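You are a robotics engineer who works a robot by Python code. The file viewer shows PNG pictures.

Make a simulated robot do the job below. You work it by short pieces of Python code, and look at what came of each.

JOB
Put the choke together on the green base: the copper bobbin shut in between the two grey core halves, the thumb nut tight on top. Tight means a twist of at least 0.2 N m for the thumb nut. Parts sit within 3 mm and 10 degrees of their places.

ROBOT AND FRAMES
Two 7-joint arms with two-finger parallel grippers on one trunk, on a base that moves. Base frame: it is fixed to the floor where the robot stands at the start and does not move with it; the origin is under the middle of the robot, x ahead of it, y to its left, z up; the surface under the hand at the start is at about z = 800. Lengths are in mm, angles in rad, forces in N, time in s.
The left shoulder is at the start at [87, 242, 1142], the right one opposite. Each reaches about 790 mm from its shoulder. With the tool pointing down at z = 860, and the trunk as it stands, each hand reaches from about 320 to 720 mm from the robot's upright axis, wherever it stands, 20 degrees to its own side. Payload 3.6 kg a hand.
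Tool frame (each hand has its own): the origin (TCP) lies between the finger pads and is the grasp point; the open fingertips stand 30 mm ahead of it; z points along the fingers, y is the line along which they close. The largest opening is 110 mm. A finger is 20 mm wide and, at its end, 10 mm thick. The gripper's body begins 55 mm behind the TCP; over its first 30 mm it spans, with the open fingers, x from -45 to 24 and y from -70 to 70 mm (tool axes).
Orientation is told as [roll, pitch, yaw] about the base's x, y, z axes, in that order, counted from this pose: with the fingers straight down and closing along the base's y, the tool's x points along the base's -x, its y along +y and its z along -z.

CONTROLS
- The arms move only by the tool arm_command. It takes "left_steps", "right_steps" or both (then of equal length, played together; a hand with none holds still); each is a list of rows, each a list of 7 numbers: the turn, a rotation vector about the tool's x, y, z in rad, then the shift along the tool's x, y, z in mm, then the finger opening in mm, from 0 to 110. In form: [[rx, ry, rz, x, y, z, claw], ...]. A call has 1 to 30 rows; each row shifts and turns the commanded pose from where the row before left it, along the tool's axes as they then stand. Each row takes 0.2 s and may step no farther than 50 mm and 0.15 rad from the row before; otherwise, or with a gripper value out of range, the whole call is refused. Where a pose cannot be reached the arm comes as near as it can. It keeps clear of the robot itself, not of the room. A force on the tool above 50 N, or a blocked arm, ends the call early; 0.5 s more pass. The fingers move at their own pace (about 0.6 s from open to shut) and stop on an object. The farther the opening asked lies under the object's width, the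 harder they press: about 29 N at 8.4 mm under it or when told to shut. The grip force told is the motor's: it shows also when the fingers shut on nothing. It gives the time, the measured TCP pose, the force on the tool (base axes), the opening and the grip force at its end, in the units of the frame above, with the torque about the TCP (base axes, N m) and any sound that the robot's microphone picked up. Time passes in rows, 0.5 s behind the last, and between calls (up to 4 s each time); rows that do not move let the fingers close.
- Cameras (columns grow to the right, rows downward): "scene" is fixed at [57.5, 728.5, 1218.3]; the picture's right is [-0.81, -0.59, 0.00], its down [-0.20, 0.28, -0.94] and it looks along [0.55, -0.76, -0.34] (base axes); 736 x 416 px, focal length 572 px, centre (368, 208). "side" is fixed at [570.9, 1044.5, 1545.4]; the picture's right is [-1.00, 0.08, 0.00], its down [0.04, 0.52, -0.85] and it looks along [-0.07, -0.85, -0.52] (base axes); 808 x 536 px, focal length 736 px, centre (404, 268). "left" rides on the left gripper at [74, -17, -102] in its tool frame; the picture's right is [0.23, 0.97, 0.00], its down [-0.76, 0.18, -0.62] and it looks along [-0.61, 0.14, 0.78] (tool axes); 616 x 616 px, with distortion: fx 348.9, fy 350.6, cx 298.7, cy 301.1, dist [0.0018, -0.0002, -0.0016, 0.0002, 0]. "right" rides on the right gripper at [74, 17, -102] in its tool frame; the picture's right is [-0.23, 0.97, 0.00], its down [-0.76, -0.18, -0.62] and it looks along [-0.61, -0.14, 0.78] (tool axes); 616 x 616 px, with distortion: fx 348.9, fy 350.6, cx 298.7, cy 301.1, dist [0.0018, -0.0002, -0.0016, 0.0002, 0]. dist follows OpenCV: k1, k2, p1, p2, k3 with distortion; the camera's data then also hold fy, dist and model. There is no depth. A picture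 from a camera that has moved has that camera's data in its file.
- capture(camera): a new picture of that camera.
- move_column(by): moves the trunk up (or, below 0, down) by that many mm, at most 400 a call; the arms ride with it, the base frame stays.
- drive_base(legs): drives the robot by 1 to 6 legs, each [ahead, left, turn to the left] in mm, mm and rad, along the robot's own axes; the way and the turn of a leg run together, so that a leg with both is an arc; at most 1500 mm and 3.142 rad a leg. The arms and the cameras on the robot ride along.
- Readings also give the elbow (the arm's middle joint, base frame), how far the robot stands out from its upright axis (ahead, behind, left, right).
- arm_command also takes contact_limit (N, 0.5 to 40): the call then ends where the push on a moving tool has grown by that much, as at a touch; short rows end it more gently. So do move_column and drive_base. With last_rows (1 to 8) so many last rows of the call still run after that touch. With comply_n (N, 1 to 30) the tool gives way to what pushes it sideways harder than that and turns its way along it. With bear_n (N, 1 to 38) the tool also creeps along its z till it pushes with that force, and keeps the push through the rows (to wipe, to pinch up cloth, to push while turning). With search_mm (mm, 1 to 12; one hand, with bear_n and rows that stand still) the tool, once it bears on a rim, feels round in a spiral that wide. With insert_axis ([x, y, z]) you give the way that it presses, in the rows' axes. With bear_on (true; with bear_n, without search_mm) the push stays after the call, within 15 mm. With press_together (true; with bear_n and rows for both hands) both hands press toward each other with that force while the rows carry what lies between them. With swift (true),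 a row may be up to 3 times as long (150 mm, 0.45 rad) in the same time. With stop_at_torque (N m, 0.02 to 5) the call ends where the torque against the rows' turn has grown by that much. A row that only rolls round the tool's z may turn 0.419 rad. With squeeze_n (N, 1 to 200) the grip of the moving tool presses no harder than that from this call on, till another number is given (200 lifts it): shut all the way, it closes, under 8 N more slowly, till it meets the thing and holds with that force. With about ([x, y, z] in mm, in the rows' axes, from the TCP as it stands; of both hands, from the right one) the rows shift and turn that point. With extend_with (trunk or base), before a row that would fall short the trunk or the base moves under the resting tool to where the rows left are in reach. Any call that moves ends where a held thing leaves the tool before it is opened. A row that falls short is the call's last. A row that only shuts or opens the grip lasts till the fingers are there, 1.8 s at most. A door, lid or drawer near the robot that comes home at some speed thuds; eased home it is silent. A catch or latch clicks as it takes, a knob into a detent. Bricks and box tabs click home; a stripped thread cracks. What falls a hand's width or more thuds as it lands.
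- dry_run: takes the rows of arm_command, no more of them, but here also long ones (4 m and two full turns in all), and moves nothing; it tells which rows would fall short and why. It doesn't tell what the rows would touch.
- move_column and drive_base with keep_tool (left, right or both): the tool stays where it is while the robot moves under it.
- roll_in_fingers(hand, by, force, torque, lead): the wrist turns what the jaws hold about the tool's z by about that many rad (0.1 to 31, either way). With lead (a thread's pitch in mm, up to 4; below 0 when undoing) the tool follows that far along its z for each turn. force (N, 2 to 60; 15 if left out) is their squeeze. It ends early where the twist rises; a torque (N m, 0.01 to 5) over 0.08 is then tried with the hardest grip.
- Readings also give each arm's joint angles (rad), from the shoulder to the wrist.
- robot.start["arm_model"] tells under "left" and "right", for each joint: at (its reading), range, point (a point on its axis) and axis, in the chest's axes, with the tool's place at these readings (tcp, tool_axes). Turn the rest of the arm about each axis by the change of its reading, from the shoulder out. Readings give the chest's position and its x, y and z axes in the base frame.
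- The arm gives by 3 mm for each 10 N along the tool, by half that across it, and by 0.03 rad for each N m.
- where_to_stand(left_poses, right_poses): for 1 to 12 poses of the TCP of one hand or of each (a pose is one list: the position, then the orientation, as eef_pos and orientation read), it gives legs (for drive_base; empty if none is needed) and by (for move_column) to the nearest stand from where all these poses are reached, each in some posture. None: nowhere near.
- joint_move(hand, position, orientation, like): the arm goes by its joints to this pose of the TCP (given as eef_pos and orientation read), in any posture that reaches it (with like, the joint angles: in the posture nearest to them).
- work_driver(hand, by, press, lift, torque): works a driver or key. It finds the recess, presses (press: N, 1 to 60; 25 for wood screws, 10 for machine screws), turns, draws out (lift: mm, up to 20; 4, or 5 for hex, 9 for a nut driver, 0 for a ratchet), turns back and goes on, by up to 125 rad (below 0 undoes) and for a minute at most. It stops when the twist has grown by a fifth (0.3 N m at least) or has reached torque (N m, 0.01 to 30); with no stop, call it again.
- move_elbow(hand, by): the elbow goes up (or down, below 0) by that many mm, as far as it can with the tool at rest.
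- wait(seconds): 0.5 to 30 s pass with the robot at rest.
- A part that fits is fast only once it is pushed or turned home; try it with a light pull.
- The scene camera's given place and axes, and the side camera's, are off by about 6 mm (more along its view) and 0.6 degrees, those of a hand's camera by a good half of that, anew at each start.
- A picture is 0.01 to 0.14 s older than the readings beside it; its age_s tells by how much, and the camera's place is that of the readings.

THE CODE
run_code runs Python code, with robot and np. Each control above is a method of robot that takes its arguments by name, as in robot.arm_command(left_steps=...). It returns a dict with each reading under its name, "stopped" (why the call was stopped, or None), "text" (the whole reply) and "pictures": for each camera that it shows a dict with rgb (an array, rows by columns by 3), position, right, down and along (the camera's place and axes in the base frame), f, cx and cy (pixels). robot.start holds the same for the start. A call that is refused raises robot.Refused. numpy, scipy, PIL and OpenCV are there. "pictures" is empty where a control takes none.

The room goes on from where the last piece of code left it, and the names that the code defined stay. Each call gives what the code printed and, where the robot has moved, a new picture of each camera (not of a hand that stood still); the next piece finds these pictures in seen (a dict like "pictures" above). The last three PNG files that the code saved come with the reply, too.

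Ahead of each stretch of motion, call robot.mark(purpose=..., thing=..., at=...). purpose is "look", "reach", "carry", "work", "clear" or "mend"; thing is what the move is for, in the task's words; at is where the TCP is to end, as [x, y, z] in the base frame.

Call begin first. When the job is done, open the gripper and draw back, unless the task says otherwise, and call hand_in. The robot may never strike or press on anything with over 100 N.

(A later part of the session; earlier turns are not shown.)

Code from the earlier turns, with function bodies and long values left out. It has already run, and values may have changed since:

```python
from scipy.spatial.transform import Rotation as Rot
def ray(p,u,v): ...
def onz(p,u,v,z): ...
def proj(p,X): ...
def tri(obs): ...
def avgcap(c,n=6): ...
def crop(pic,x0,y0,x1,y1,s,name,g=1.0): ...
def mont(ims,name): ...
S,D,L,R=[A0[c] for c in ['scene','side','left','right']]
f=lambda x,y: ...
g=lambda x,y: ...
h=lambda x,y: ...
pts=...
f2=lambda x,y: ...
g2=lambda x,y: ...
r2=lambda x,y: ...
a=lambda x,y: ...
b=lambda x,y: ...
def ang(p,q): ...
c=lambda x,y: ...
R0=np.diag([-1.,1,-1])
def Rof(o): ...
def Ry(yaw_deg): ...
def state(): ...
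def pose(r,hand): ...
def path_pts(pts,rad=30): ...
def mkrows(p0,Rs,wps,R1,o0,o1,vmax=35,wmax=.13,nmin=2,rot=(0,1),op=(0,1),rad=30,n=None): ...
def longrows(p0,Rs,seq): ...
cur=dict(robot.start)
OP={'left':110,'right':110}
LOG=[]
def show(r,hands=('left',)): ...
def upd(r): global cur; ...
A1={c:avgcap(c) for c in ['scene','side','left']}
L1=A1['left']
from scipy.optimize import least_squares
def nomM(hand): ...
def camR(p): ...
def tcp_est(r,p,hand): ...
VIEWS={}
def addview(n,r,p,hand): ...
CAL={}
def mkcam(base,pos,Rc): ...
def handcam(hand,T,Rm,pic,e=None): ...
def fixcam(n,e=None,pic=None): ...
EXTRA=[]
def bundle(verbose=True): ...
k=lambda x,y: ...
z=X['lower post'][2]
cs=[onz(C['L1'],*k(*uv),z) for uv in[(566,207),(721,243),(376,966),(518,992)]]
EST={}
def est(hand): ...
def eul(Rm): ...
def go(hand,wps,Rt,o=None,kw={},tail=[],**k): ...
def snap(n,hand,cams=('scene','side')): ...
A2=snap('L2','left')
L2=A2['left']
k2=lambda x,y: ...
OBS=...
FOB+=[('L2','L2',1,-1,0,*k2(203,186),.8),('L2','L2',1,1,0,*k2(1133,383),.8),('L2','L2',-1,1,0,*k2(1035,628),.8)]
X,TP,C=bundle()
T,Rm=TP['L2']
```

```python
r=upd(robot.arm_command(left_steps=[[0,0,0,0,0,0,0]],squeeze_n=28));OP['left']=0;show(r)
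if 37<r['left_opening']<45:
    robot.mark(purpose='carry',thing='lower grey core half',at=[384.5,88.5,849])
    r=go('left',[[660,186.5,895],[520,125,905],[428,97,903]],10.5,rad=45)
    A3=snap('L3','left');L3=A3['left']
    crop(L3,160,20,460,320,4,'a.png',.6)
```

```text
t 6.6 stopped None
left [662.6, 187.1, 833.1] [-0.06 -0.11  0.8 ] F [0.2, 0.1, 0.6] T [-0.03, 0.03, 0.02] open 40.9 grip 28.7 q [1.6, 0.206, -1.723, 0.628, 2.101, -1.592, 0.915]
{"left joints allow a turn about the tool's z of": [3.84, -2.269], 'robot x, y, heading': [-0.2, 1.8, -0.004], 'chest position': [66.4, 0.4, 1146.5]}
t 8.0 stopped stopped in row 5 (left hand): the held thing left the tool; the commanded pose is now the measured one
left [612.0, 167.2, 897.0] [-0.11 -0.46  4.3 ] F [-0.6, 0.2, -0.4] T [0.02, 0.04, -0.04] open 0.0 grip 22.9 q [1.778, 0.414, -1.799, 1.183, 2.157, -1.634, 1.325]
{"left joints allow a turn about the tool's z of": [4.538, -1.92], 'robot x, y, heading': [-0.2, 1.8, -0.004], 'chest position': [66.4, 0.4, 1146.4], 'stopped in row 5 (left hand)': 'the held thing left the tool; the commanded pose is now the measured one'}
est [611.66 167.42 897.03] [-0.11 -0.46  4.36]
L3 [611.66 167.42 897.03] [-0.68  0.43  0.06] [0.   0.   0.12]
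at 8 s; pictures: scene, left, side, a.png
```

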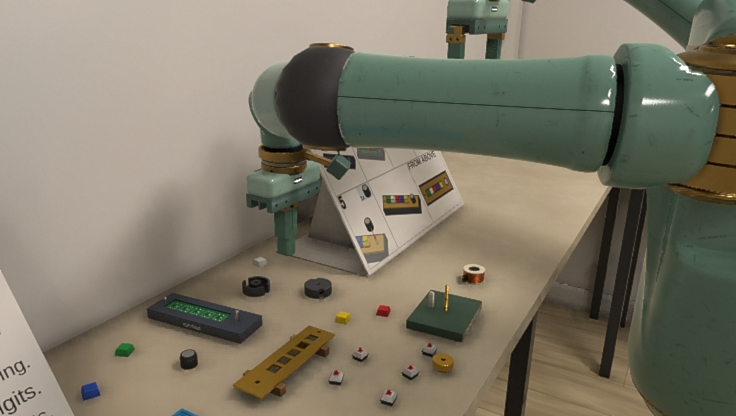

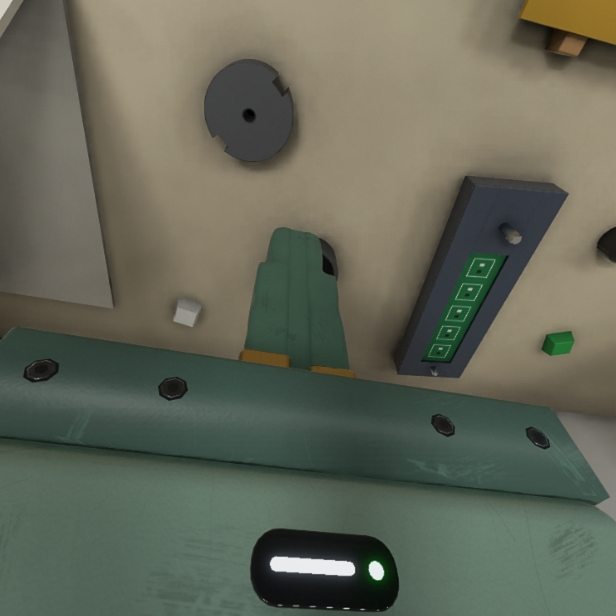

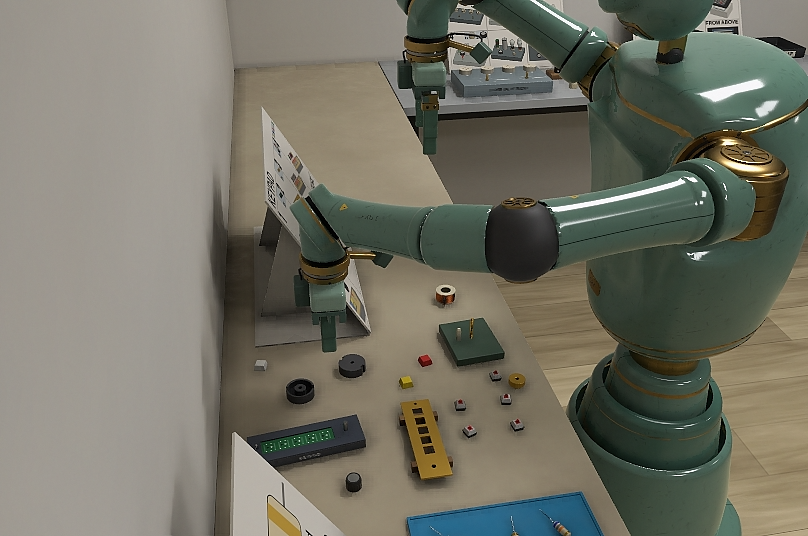

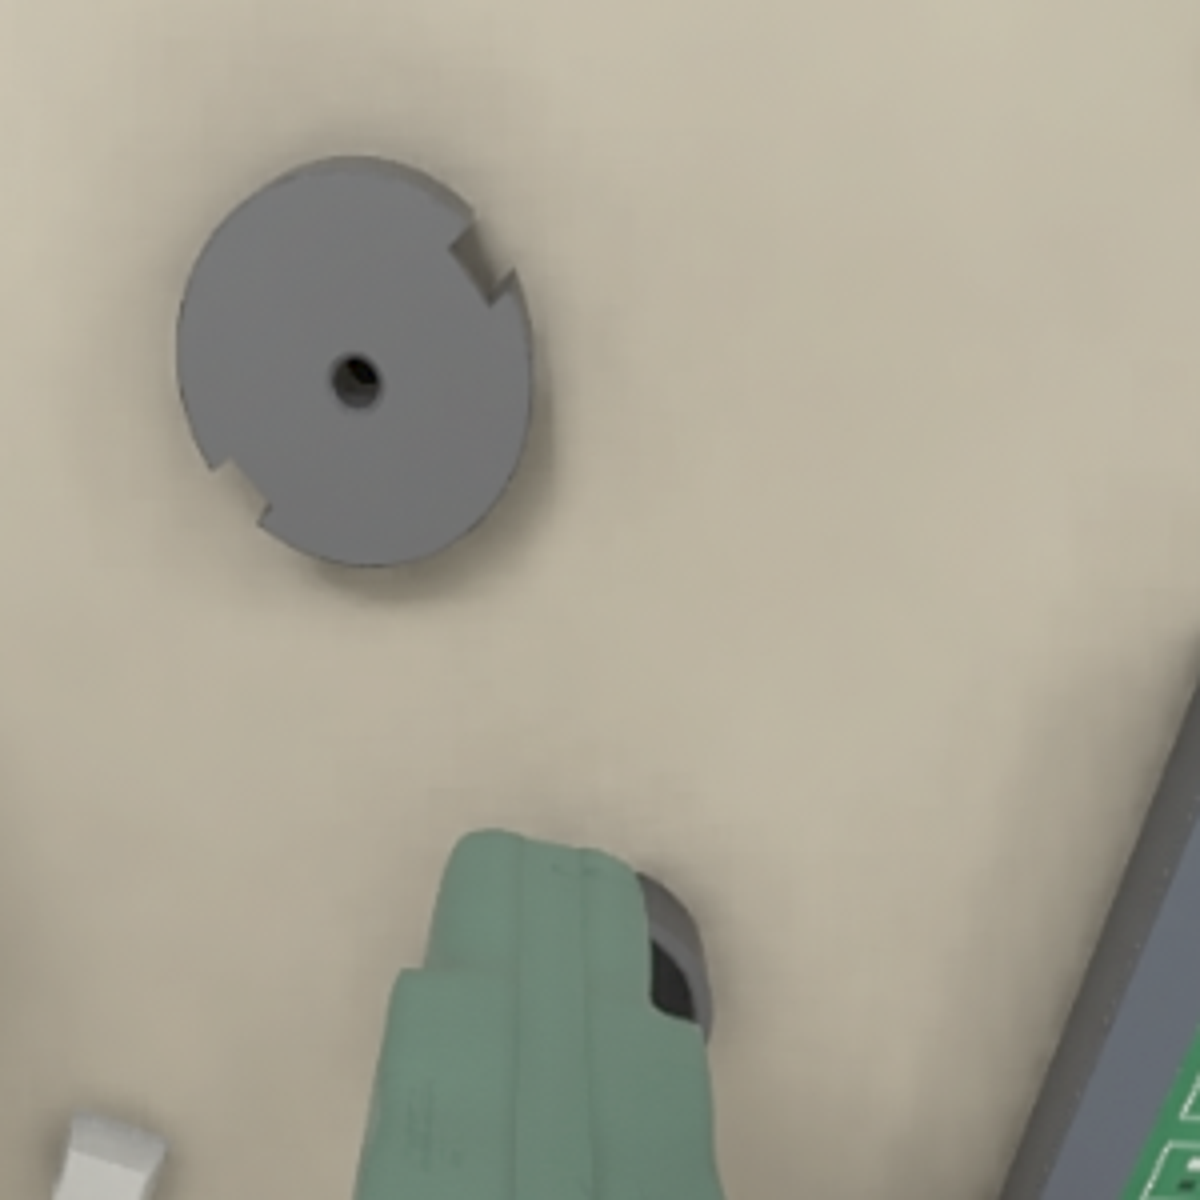

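```python
print(LOG[-2]['text']);print(LOG[-1]['text'])
mont([crop(S,235,265,275,305,12,None,.6),crop(A3['scene'],235,265,275,305,12,None,.6)],'a.png')
mont([crop(D,278,370,322,410,12,None,.6),crop(A3['side'],278,370,322,410,12,None,.6)],'b.png')
print(np.array(mkrows(*pose(LOG[-2],'left'),[[660,186.5,895],[520,125,905],[428,97,903]],Ry(10.5),0,0,rad=45)))
```

```text
t: 6.6
left_eef_pos: [662.6, 187.1, 833.1]
left_orientation: [-0.001, -0.002, 0.014]
left_force: [0.2, 0.1, 0.6]
left_mean force: [0.14, 0.18, 0.28]
left_ft_torque: [-0.03, 0.03, 0.02]
left_opening: 40.9
left_finger_force: 28.7
left_joint angles: [1.6, 0.206, -1.723, 0.628, 2.101, -1.592, 0.915]
left_elbow: [393.1, 274.4, 1088.7]
right_eef_pos: [447.2, -78.1, 1128.0]
right_orientation: [-0.001, 0.001, 0.0]
right_force: [-0.3, -0.2, -0.8]
right_mean force: [0.13, 0.05, -0.01]
right_ft_torque: [-0.01, 0.01, -0.02]
right_opening: 110.0
right_finger_force: 0.2
right_joint angles: [2.325, 0.431, -1.712, 1.738, -1.679, 1.941, -2.498]
right_elbow: [334.4, -347.0, 1297.4]
left joints allow a turn about the tool's z of: [3.84, -2.269]
trunk travel left (down, up): [-259.0, 504.0]
robot x, y, heading: [-0.2, 1.8, -0.004]
stands out: [721.0, 270.0, 344.0, 408.0]
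chest position: [66.4, 0.4, 1146.5]
chest axes: [[0.9823, 0.0, -0.1872], [0.0, 1.0, 0.0], [0.1872, 0.0, 0.9823]]
t: 8.0
left_eef_pos: [612.0, 167.2, 897.0]
left_orientation: [-0.002, -0.008, 0.075]
left_force: [-0.6, 0.2, -0.4]
left_ft_torque: [0.02, 0.04, -0.04]
left_opening: 0.0
left_finger_force: 22.9
left_joint angles: [1.778, 0.414, -1.799, 1.183, 2.157, -1.634, 1.325]
left_elbow: [382.3, 339.3, 1139.8]
right_eef_pos: [447.2, -78.1, 1128.0]
right_orientation: [-0.001, 0.001, 0.0]
right_force: [0.1, 0.1, 0.5]
right_ft_torque: [0.0, -0.04, 0.01]
right_opening: 110.0
right_finger_force: 0.2
right_joint angles: [2.325, 0.431, -1.712, 1.738, -1.679, 1.941, -2.498]
right_elbow: [339.2, -347.7, 1296.1]
left joints allow a turn about the tool's z of: [4.538, -1.92]
trunk travel left (down, up): [-259.0, 504.0]
robot x, y, heading: [-0.2, 1.8, -0.004]
stands out: [665.0, 270.0, 414.0, 408.0]
chest position: [66.4, 0.4, 1146.4]
chest axes: [[0.9823, 0.0, -0.1873], [0.0, 1.0, 0.0], [0.1873, 0.0, 0.9823]]
stopped in row 5 (left hand): the held thing left the tool; the commanded pose is now the measured one
[[ -0.     0.    -0.     0.22  -0.06  -5.53   0.  ]
 [ -0.     0.    -0.01   0.67  -0.17 -16.59   0.  ]
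 [ -0.     0.    -0.02   5.83  -2.2  -26.43   0.  ]
 [ -0.     0.    -0.02  26.82 -10.36 -14.91   0.  ]
 [ -0.     0.    -0.02  31.04 -11.43  -2.86   0.  ]
 [ -0.     0.    -0.02  31.31 -10.87  -2.2    0.  ]
 [ -0.     0.    -0.02  31.65  -9.9   -1.9    0.  ]
 [ -0.     0.    -0.02  32.24  -7.95  -0.87   0.  ]
 [ -0.     0.    -0.02  32.68  -5.93   0.19   0.  ]
 [ -0.     0.    -0.02  27.4   -3.87   0.57   0.  ]
 [ -0.     0.    -0.01  16.48  -2.07   0.34   0.  ]
 [ -0.     0.    -0.     5.5   -0.64   0.11   0.  ]]
at 8 s; pictures: a.png, b.png
```

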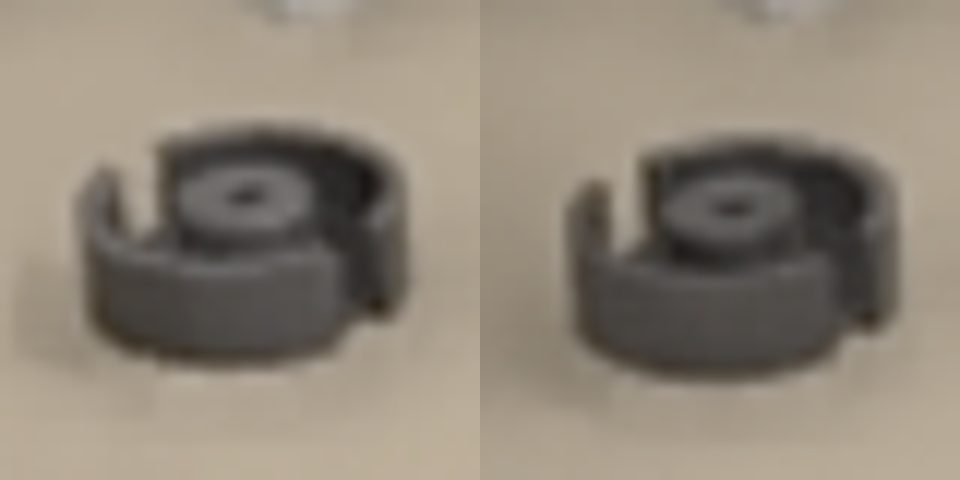

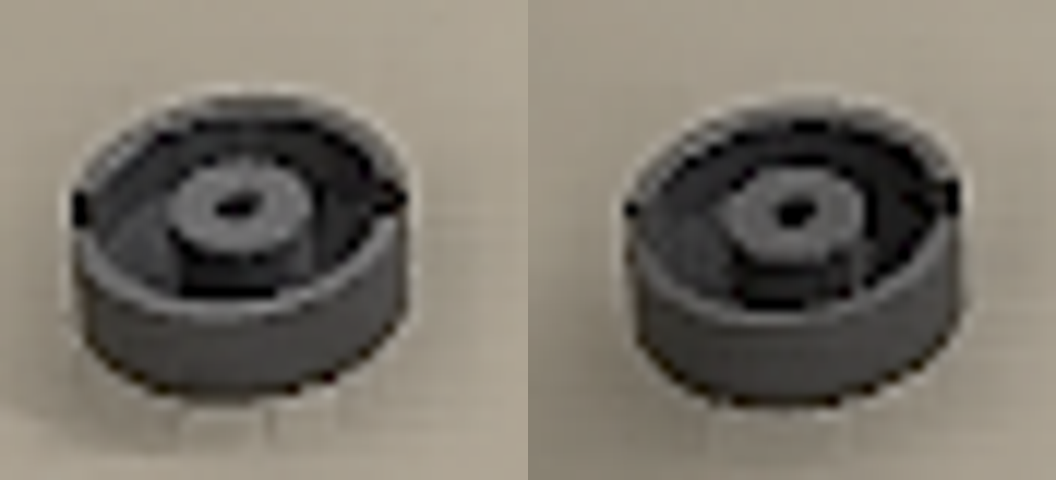

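```python
from PIL import ImageDraw
def over(cam,pic,box,s,curves,name=None,g=.6):
    im=crop(pic,*box,s,None,g);d=ImageDraw.Draw(im)
    for c,col in curves:
        uv=(proj(cam,np.array(c))+.5-box[:2])*s
        if len(uv)==1:d.ellipse([*(uv[0]-2),*(uv[0]+2)],outline=col)
        else:d.line([tuple(q) for q in uv],fill=col,width=1)
    if name:im.save(name)
    return im
def circ(c,r,Rm=np.eye(3),n=60):
    t=np.linspace(0,2*np.pi,n);return np.array(c)+(np.stack([r*np.cos(t),r*np.sin(t),0*t],1)@Rm.T)
def fing(T,Rm,o):
    return [([T+Rm@[x,sy*(o/2+y),30] for x,y in[(10,0),(10,10),(-10,10),(-10,0),(10,0)]],'red') for sy in(1,-1)]
cv=fing(*TP['L2'],55)+[(circ(X['lower post'],21),'yellow'),(circ(X['lower post']-[0,0,14.7],21),'cyan')]
mont([over(C['S'],A2['scene'],(225,255,290,310),12,cv),over(C['D'],A2['side'],(270,365,325,420),12,cv)],'a.png')
over(C['L2'],L2,(200,190,380,340),7,cv,'b.png')
```

```text
at 8 s; pictures: a.png, b.png
```

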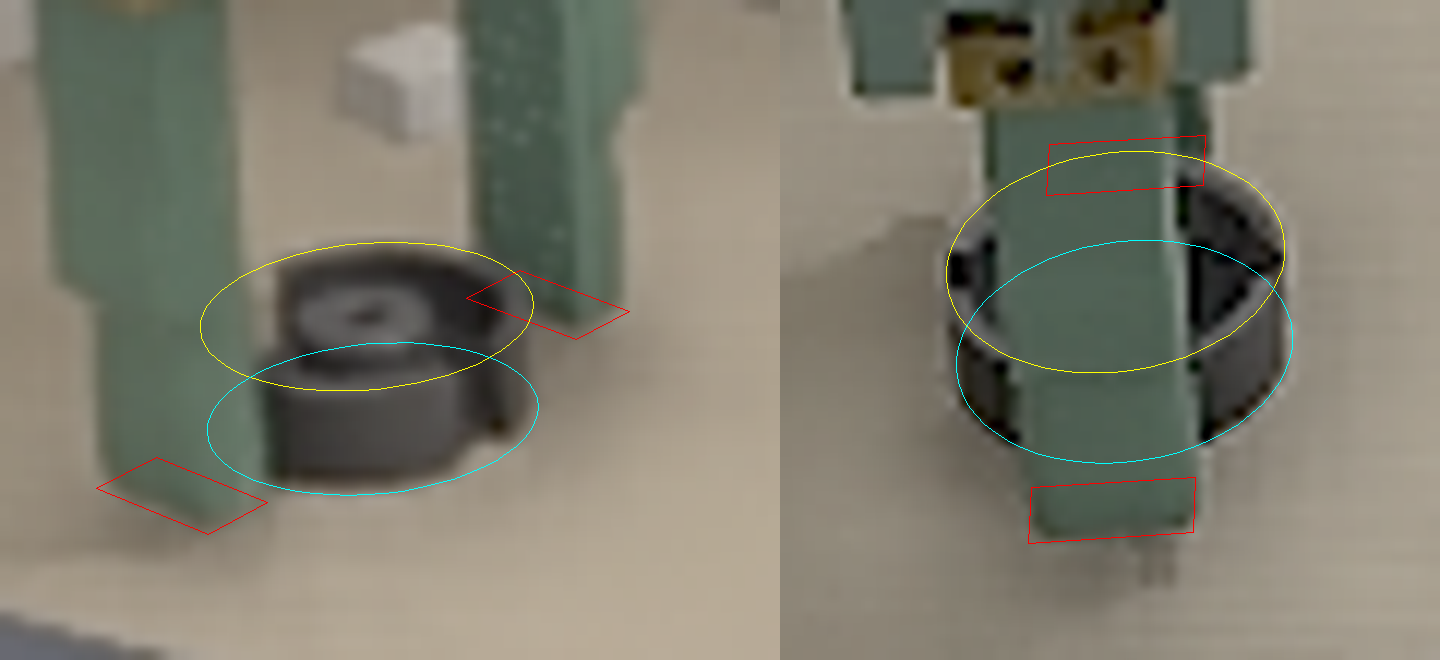

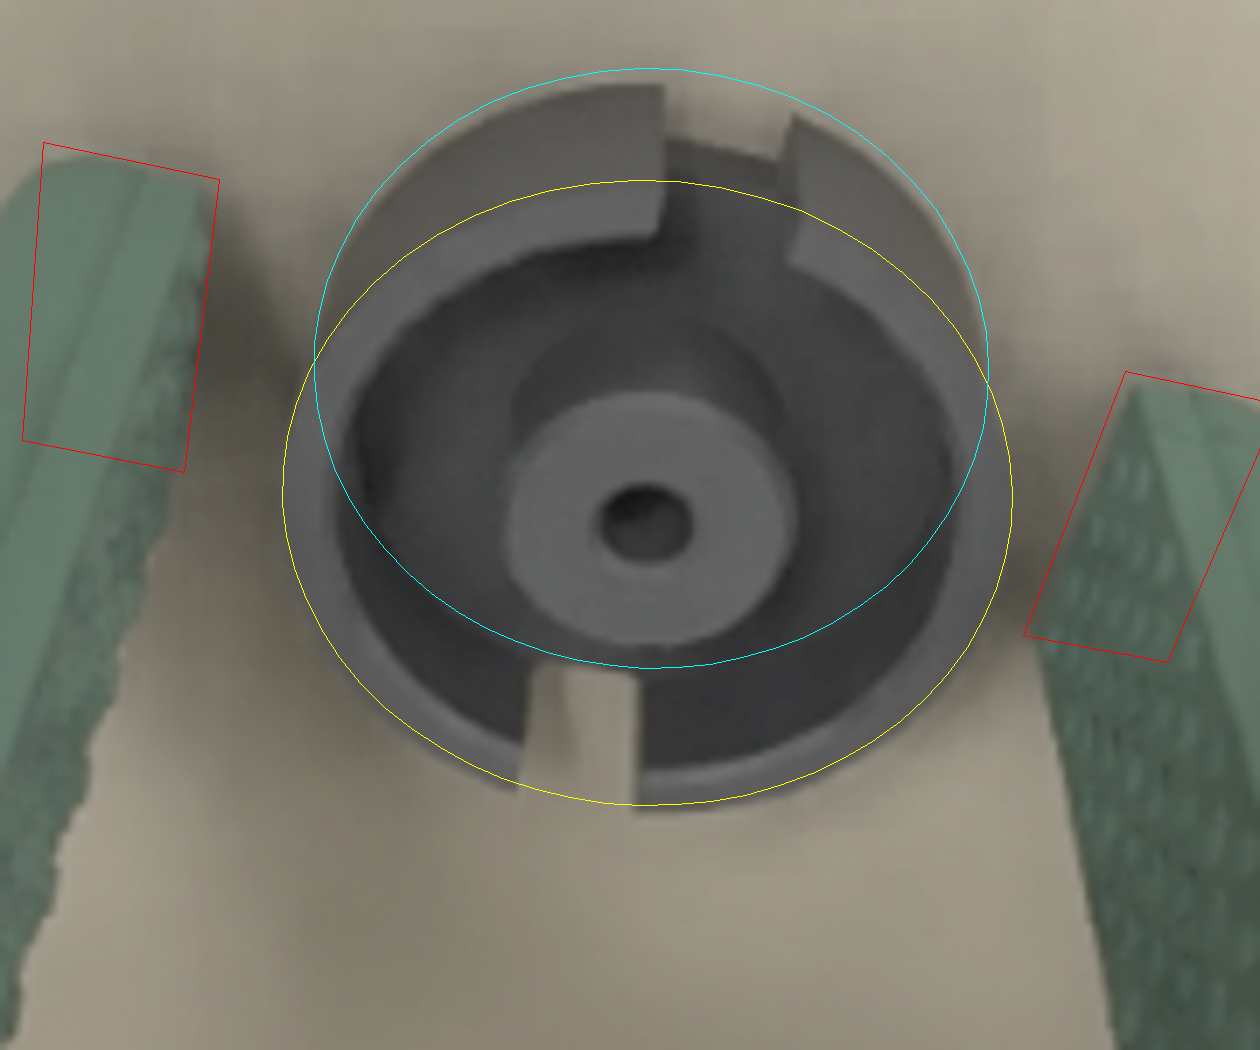

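```python
k3=lambda x,y:(160+x/4-.5,20+y/4-.5)
OBS+=[('L3','upper hole',*k3(357,381),.4),('L3','cardf',113,307,1.),('L3','kb',458.5,377,1.)]
X,TP,C=bundle(False);print(X['upper hole'],X['lower post'],CAL['left'])
pS=onz(C['S'],235+(732-480)/12-.5,265+207/12-.5,815)-onz(C['S'],235+245/12-.5,265+196/12-.5,815)
pD=onz(C['D'],278+(796-528)/12-.5,370+212/12-.5,815)-onz(C['D'],278+238/12-.5,370+206/12-.5,815)
print(pS,pD)
cs=[onz(C['L3'],*k3(*uv),X['upper hole'][2]) for uv in[(471,224),(514,271),(212,470),(258,524),(449,246),(490,306),(232,459),(271,508)]]
print('upper',np.mean(cs[:4],0),ang((cs[0]+cs[1])/2,(cs[2]+cs[3])/2),np.mean(cs[4:],0),ang((cs[4]+cs[5])/2,(cs[6]+cs[7])/2),np.linalg.norm(cs[4]-cs[5]),np.linalg.norm(cs[6]-cs[7]),np.linalg.norm((cs[4]+cs[5]-cs[6]-cs[7])/2))
tg=X['lower post']+(pS+pD)/2
robot.mark(purpose='mend',thing='lower grey core half',at=[float(tg[0]),float(tg[1]),832])
r=go('left',[[tg[0],tg[1],880],[tg[0],tg[1],853]],-1,58,op=(0,.6),vmax=25)
A4=snap('L4','left');L4=A4['left']
crop(L4,210,170,390,320,7,'a.png',.55)
```

```text
[578.79 134.91 815.17] [661.09 186.79 815.16] [ 1.5   1.84  0.95 -0.    0.    0.  ]
[-2.97  1.61  0.  ] [-3.78  1.44  0.  ]
upper [578.51 134.94 815.17] -33.722119561442845 [579.14 134.92 815.17] -34.17051804257859 7.298445974910766 6.912781778815689 35.32376505160013
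t 9.3 stopped None
left [658.3, 187.6, 853.7] [ 0.   -0.17 -0.74] F [0.5, 0.2, -0.6] T [0.0, -0.04, 0.01] open 58.4 grip 0.0 q [1.644, 0.258, -1.73, 0.744, 2.119, -1.625, 0.958]
{"left joints allow a turn about the tool's z of": [4.014, -2.094], 'robot x, y, heading': [-0.2, 1.8, -0.004], 'chest position': [66.5, 0.4, 1146.4]}
est [657.62 187.72 853.92] [-0.02 -0.19 -0.71]
L4 [657.62 187.72 853.92] [-1.35  0.24  0.44] [-0.04 -0.04  0.07]
at 9 s; pictures: scene, left, side, a.png
```

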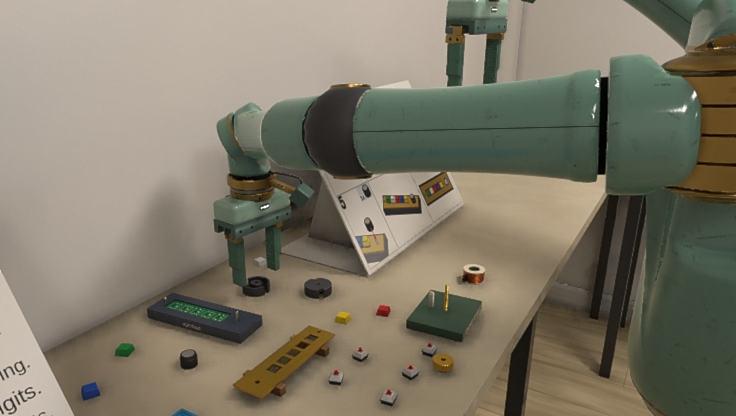

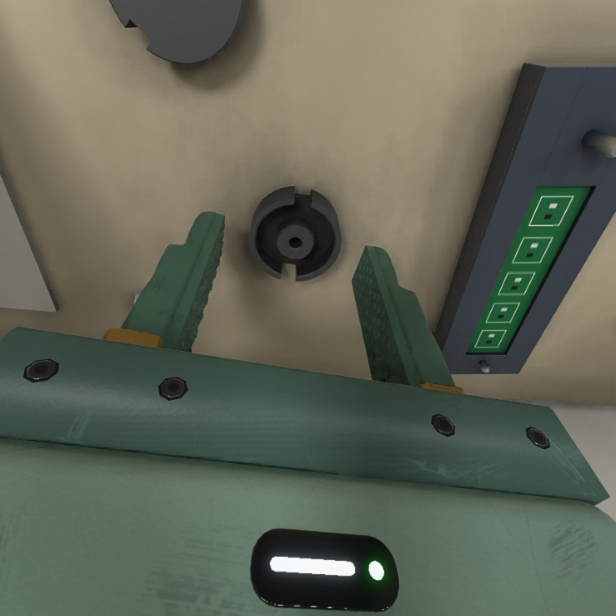

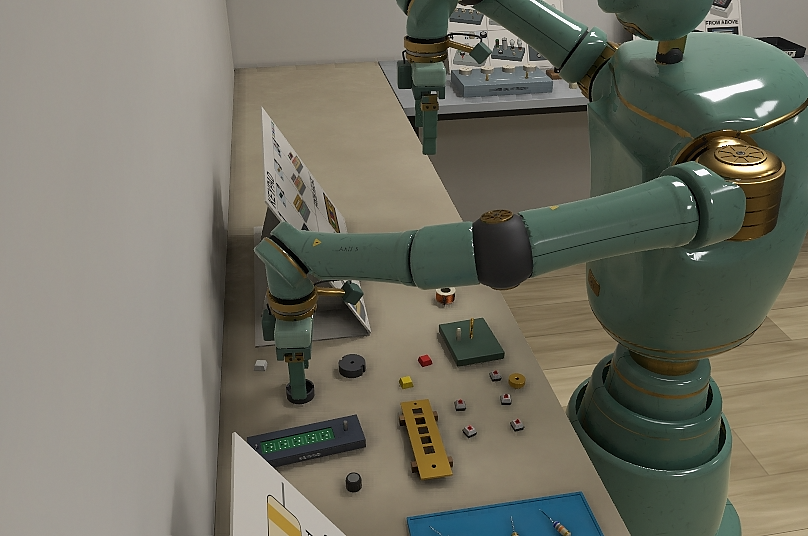

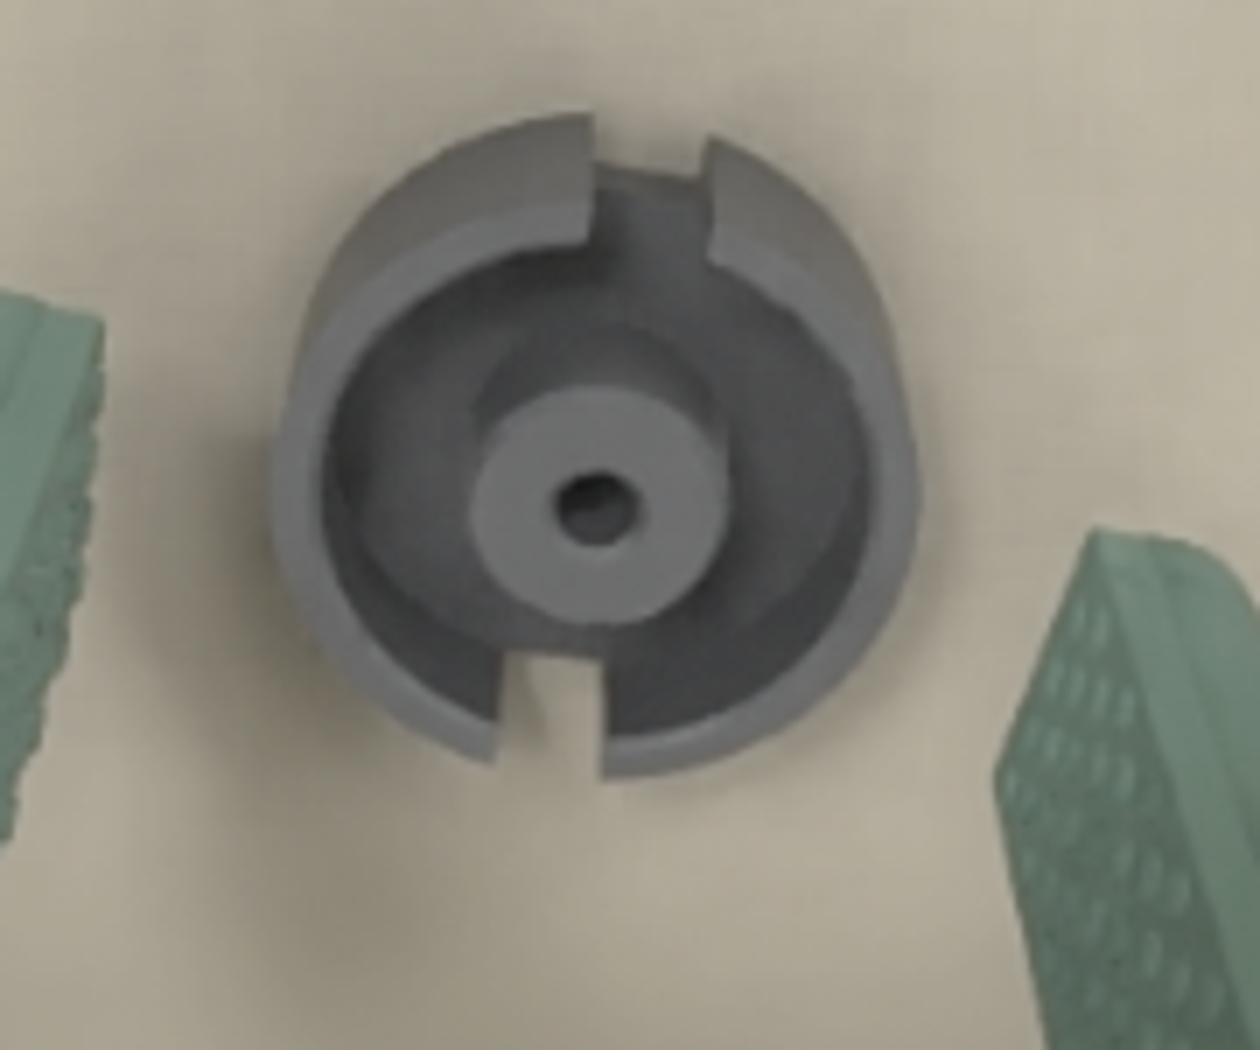

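```python
k4=lambda x,y:(210+x/7-.5,170+y/7-.5)
def camof(n): v=VIEWS[n];return handcam(v['hand'],v['T'],v['R'],v['pic'])
c4=camof('L4')
cs=[onz(c4,*k4(*uv),815.2) for uv in[(596,200),(716,219),(493,765),(601,781)]]
ctr=(np.mean(cs,0)+onz(c4,*k4(598,508),815.2))/2;yw=ang((cs[0]+cs[1])/2,(cs[2]+cs[3])/2);print(ctr,yw)
r=go('left',[[ctr[0],ctr[1],844],[ctr[0],ctr[1],832]],yw,52,vmax=8,kw=dict(contact_limit=5))
r=upd(robot.arm_command(left_steps=[[0,0,0,0,0,0,0]]*2,squeeze_n=20));OP['left']=0;show(r)
A5=snap('L5','left');L5=A5['left']
crop(L5,200,190,380,340,7,'a.png',.55)
mont([crop(A5['scene'],215,215,295,310,9,None,.7),crop(A5['side'],265,345,330,420,10,None,.7)],'b.png')
```

```text
[658.77 189.08 815.2 ] 2.3073888274815797
t 11.0 stopped None
left [658.1, 189.1, 832.1] [0.17 0.   1.89] F [0.2, 0.0, 0.3] T [-0.01, -0.01, -0.01] open 52.5 grip 0.1 q [1.602, 0.227, -1.728, 0.668, 2.096, -1.59, 0.951]
{"left joints allow a turn about the tool's z of": [4.014, -2.094], 'robot x, y, heading': [-0.2, 1.8, -0.004], 'chest position': [66.5, 0.4, 1146.4]}
est [658.42 189.31 831.86] [0.15 0.02 1.91]
t 12.5 stopped None
left [658.1, 189.0, 831.7] [0.06 0.23 2.06] F [-0.3, -0.3, 0.5] T [0.02, 0.0, 0.04] open 41.2 grip 17.9 q [1.6, 0.222, -1.724, 0.66, 2.1, -1.593, 0.951]
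{"left joints allow a turn about the tool's z of": [4.014, -2.094], 'robot x, y, heading': [-0.2, 1.8, -0.004], 'chest position': [66.5, 0.4, 1146.4]}
L5 [658.98 188.41 831.9 ] [ 1.76 -1.17  0.4 ] [-0.    0.04  0.14]
at 13 s; pictures: scene, left, side, a.png, b.png
```

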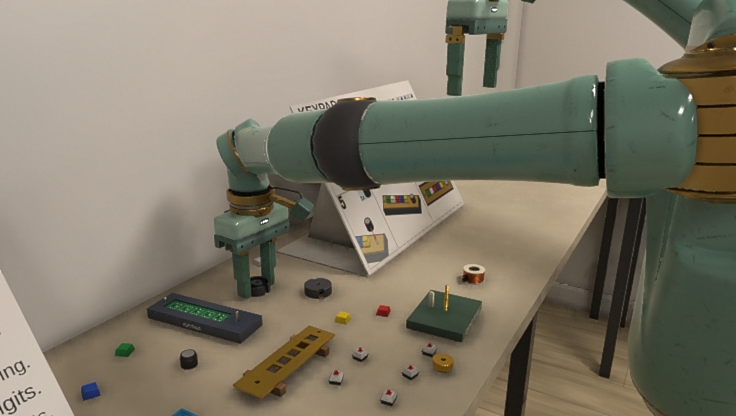

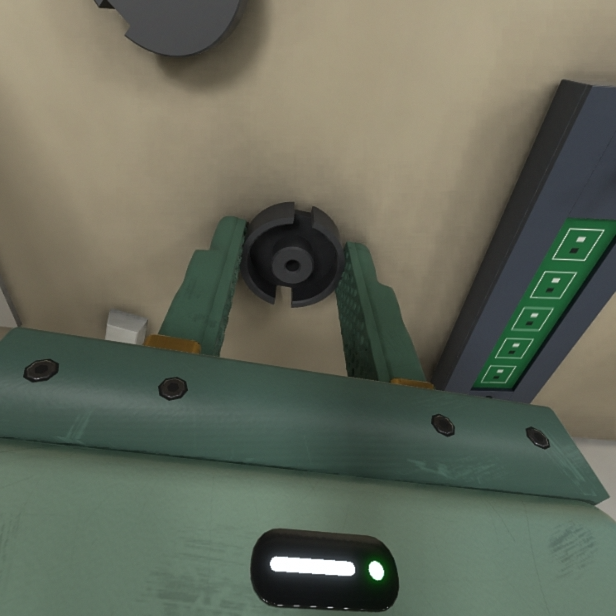

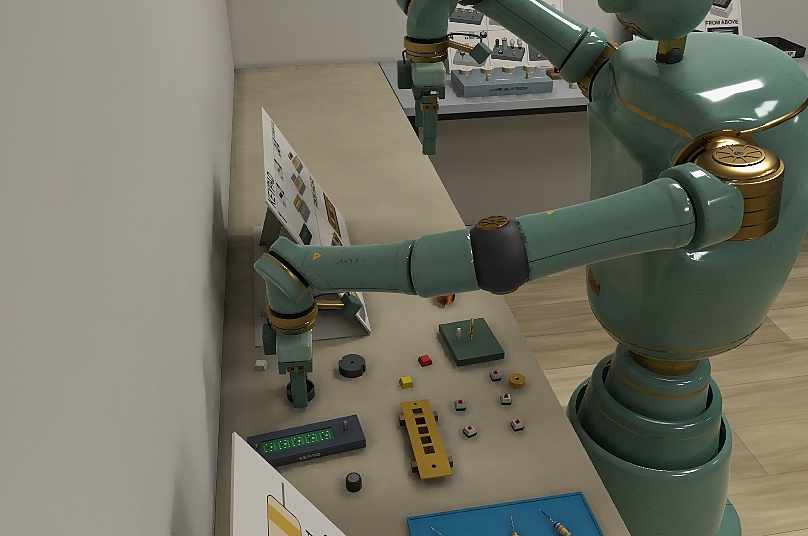

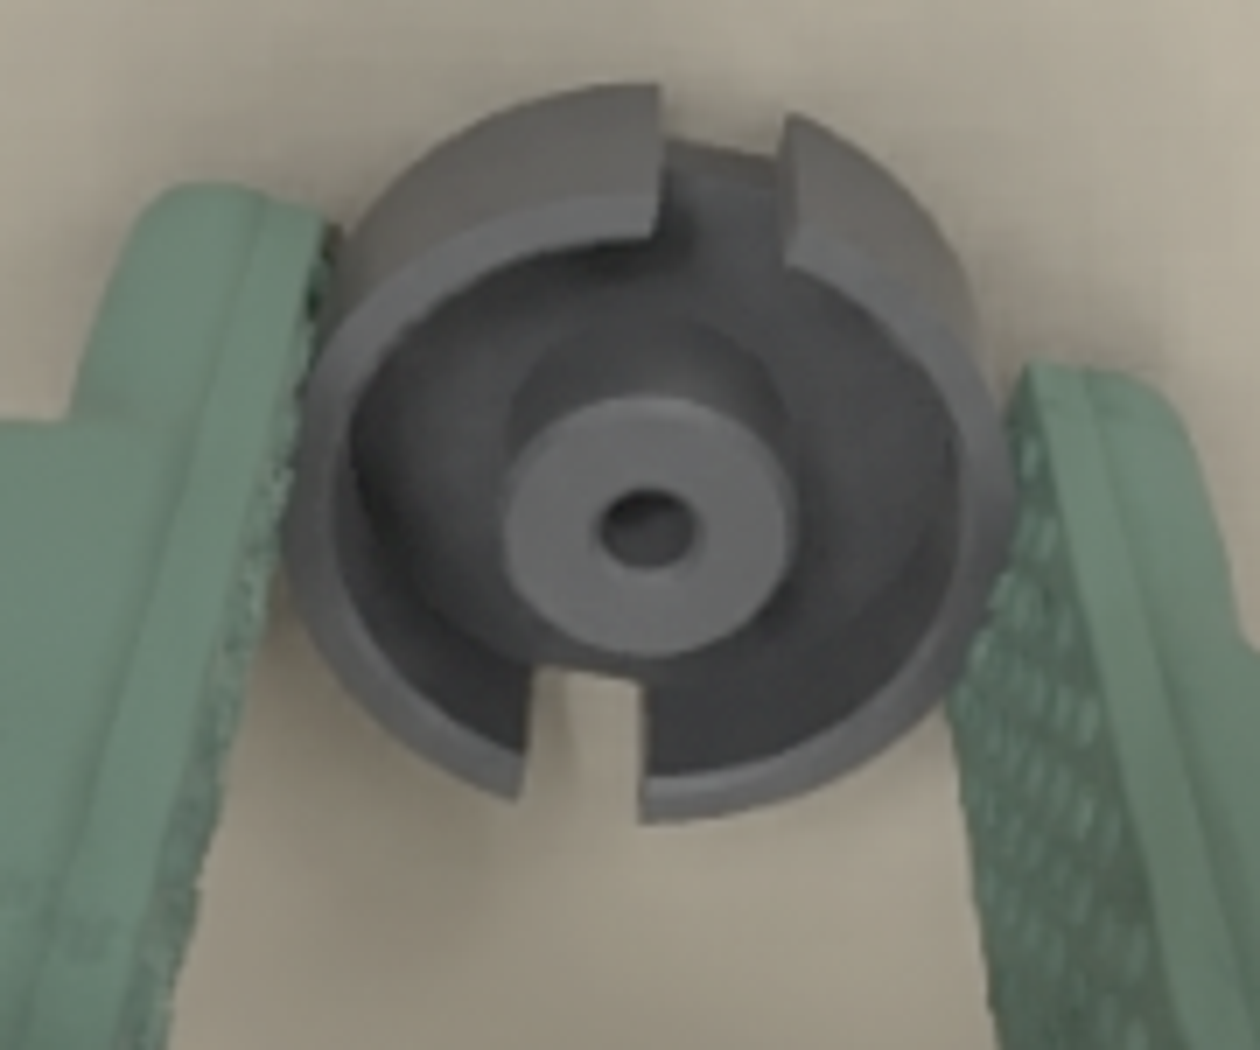

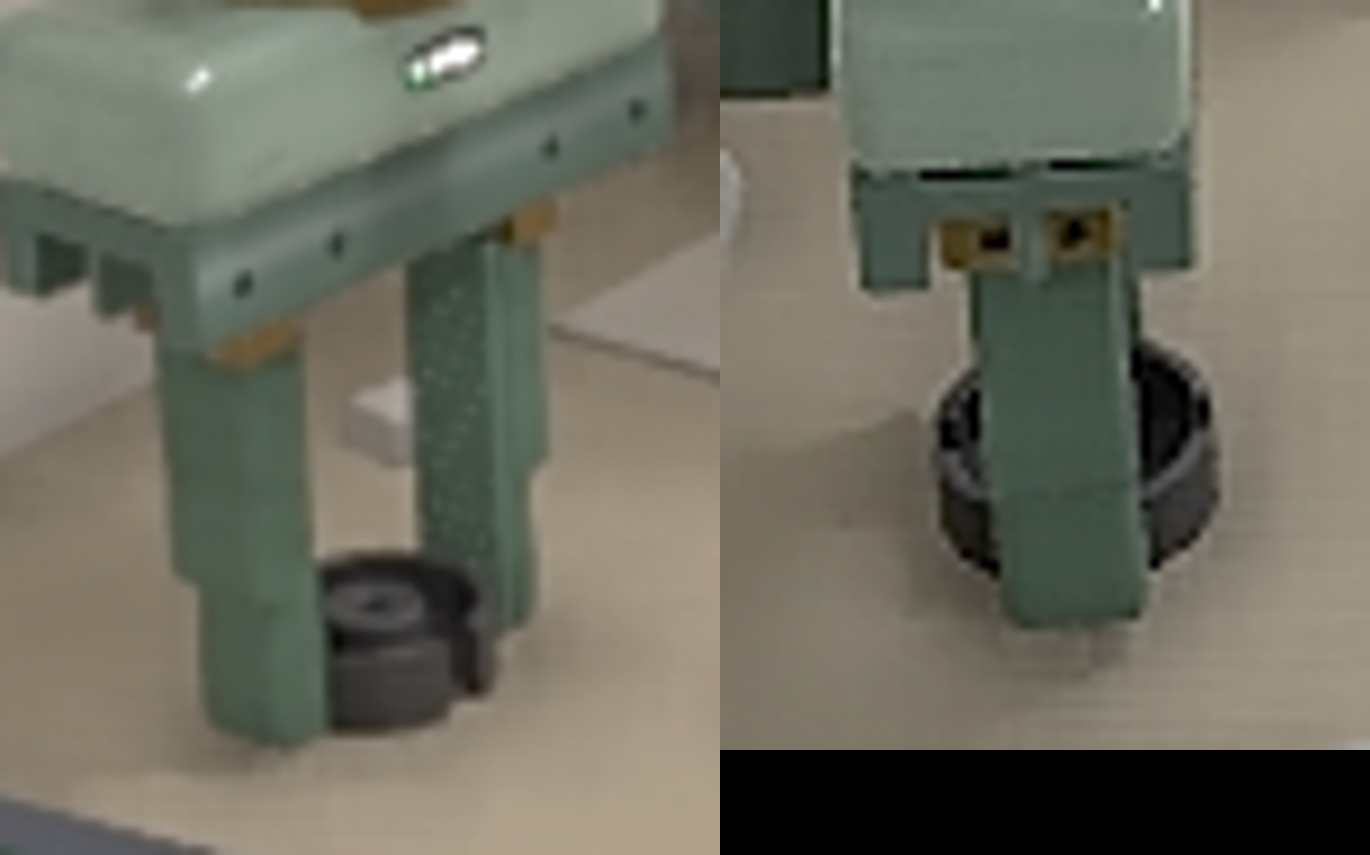

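```python
def tcp_est(r,p,hand):
    T,Rm=pose(r,hand);t,M=nomM(hand);R2=camR(p)@M.T
    Ra=Rm@Rot.from_rotvec(Rot.from_matrix(Rm.T@R2).as_rotvec()/2).as_matrix()
    T2=p['position']-Ra@t
    return T*.75+T2*.25,Ra,T2-T,np.degrees(Rot.from_matrix(R2@Rm.T).as_rotvec())
robot.mark(purpose='carry',thing='lower grey core half',at=[384.5,88.5,847])
r=go('left',[[658.2,189,852]],None,vmax=7)
A6=snap('L6','left');L6=A6['left']
mont([crop(L5,230,190,360,320,6,None,.55),crop(L6,230,190,360,320,6,None,.55)],'a.png')
```

```text
t 13.8 stopped None
left [658.7, 189.6, 853.2] [0.06 0.23 2.06] F [0.1, -0.3, 0.5] T [-0.04, 0.0, -0.04] open 41.2 grip 17.4 q [1.635, 0.25, -1.716, 0.717, 2.117, -1.635, 0.997]
{"left joints allow a turn about the tool's z of": [4.014, -2.094], 'robot x, y, heading': [-0.2, 1.8, -0.004], 'chest position': [66.5, 0.4, 1146.4]}
est [658.84 189.69 852.99] [0.06 0.2  2.07]
L6 [658.84 189.69 852.99] [ 0.56  0.35 -0.85] [-0.   -0.05  0.02]
at 14 s; pictures: scene, left, side, a.png
```

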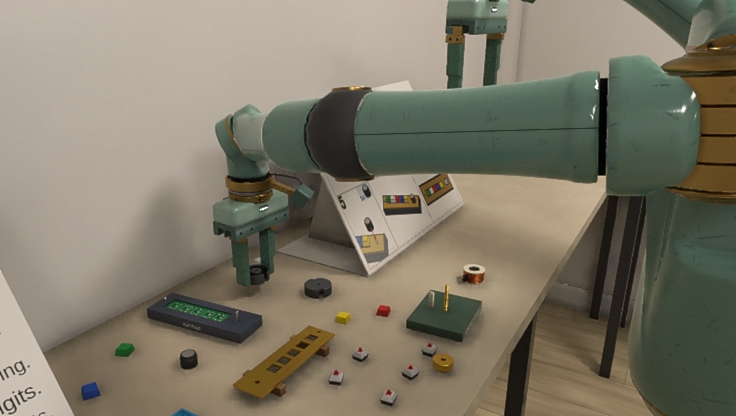

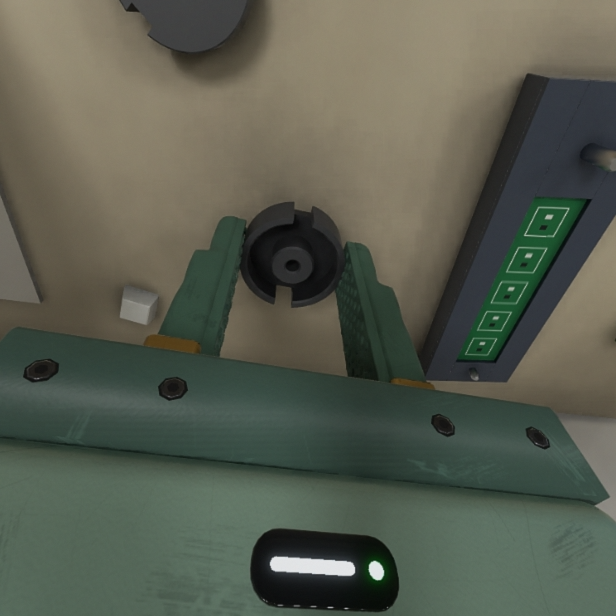

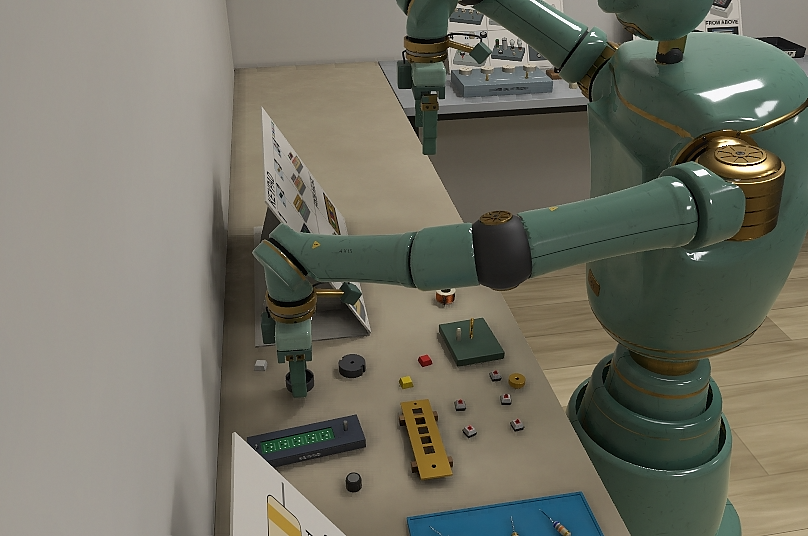

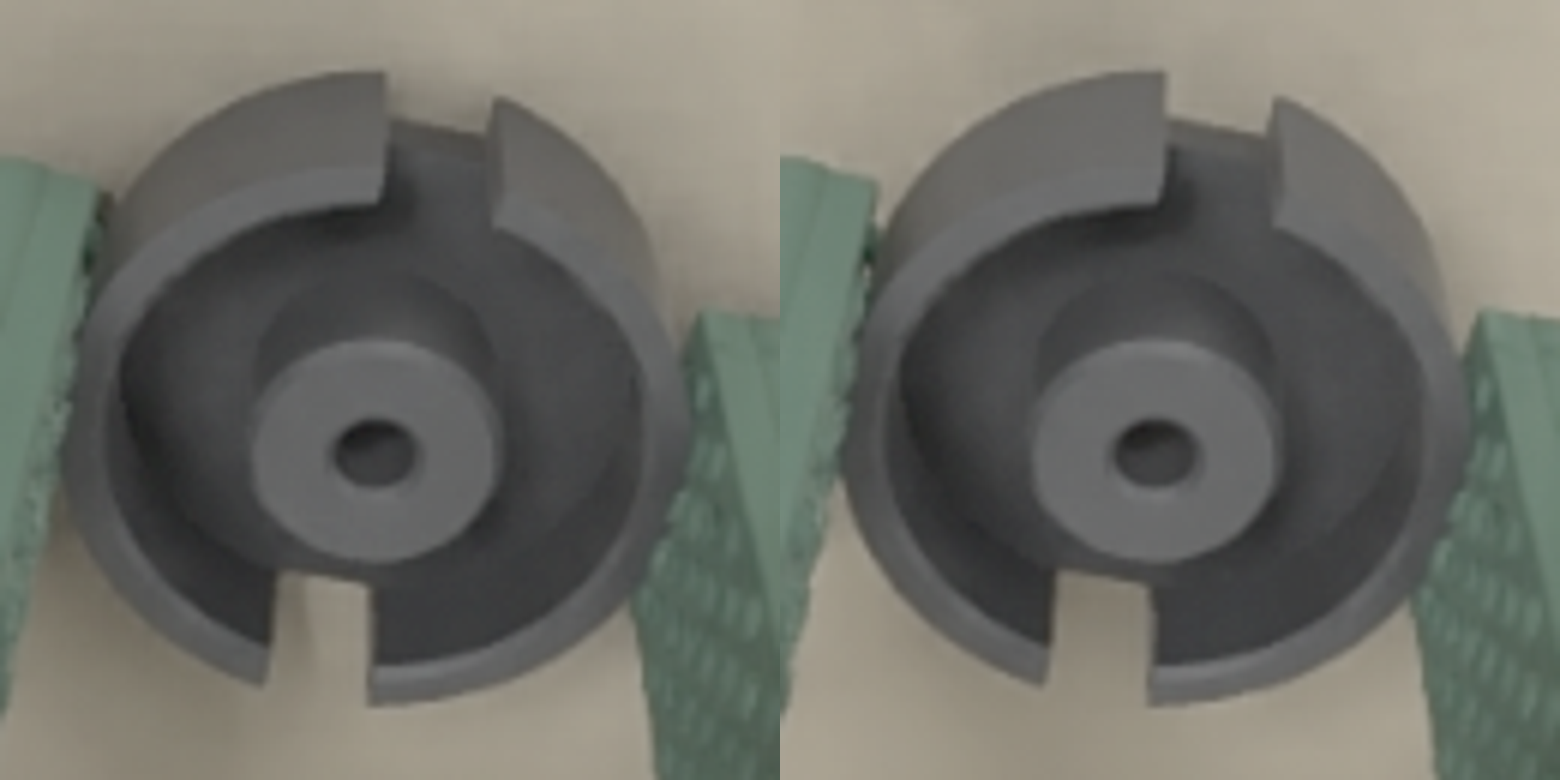

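```python
r=go('left',[[635,180,874],[470,108,894],[422,95.5,897]],10.5,rad=45,vmax=22)
A7=snap('L7','left');L7=A7['left']
crop(L7,160,20,460,320,4,'a.png',.6)
```

```text
t 17.4 stopped None
left [421.6, 96.1, 896.5] [-0.17 -0.17 10.26] F [-0.4, 0.5, -0.7] T [-0.01, 0.03, -0.05] open 41.2 grip 17.0 q [1.906, 0.499, -1.923, 2.023, 1.998, -1.497, 2.117]
{"left joints allow a turn about the tool's z of": [5.76, -1.396], 'robot x, y, heading': [-0.2, 1.8, -0.004], 'chest position': [66.5, 0.4, 1146.3]}
est [421.73  95.79 896.21] [-0.09 -0.2  10.3 ]
L7 [421.73  95.79 896.21] [ 0.53 -1.24 -1.17] [ 0.17 -0.03  0.08]
at 17 s; pictures: scene, left, side, a.png
```

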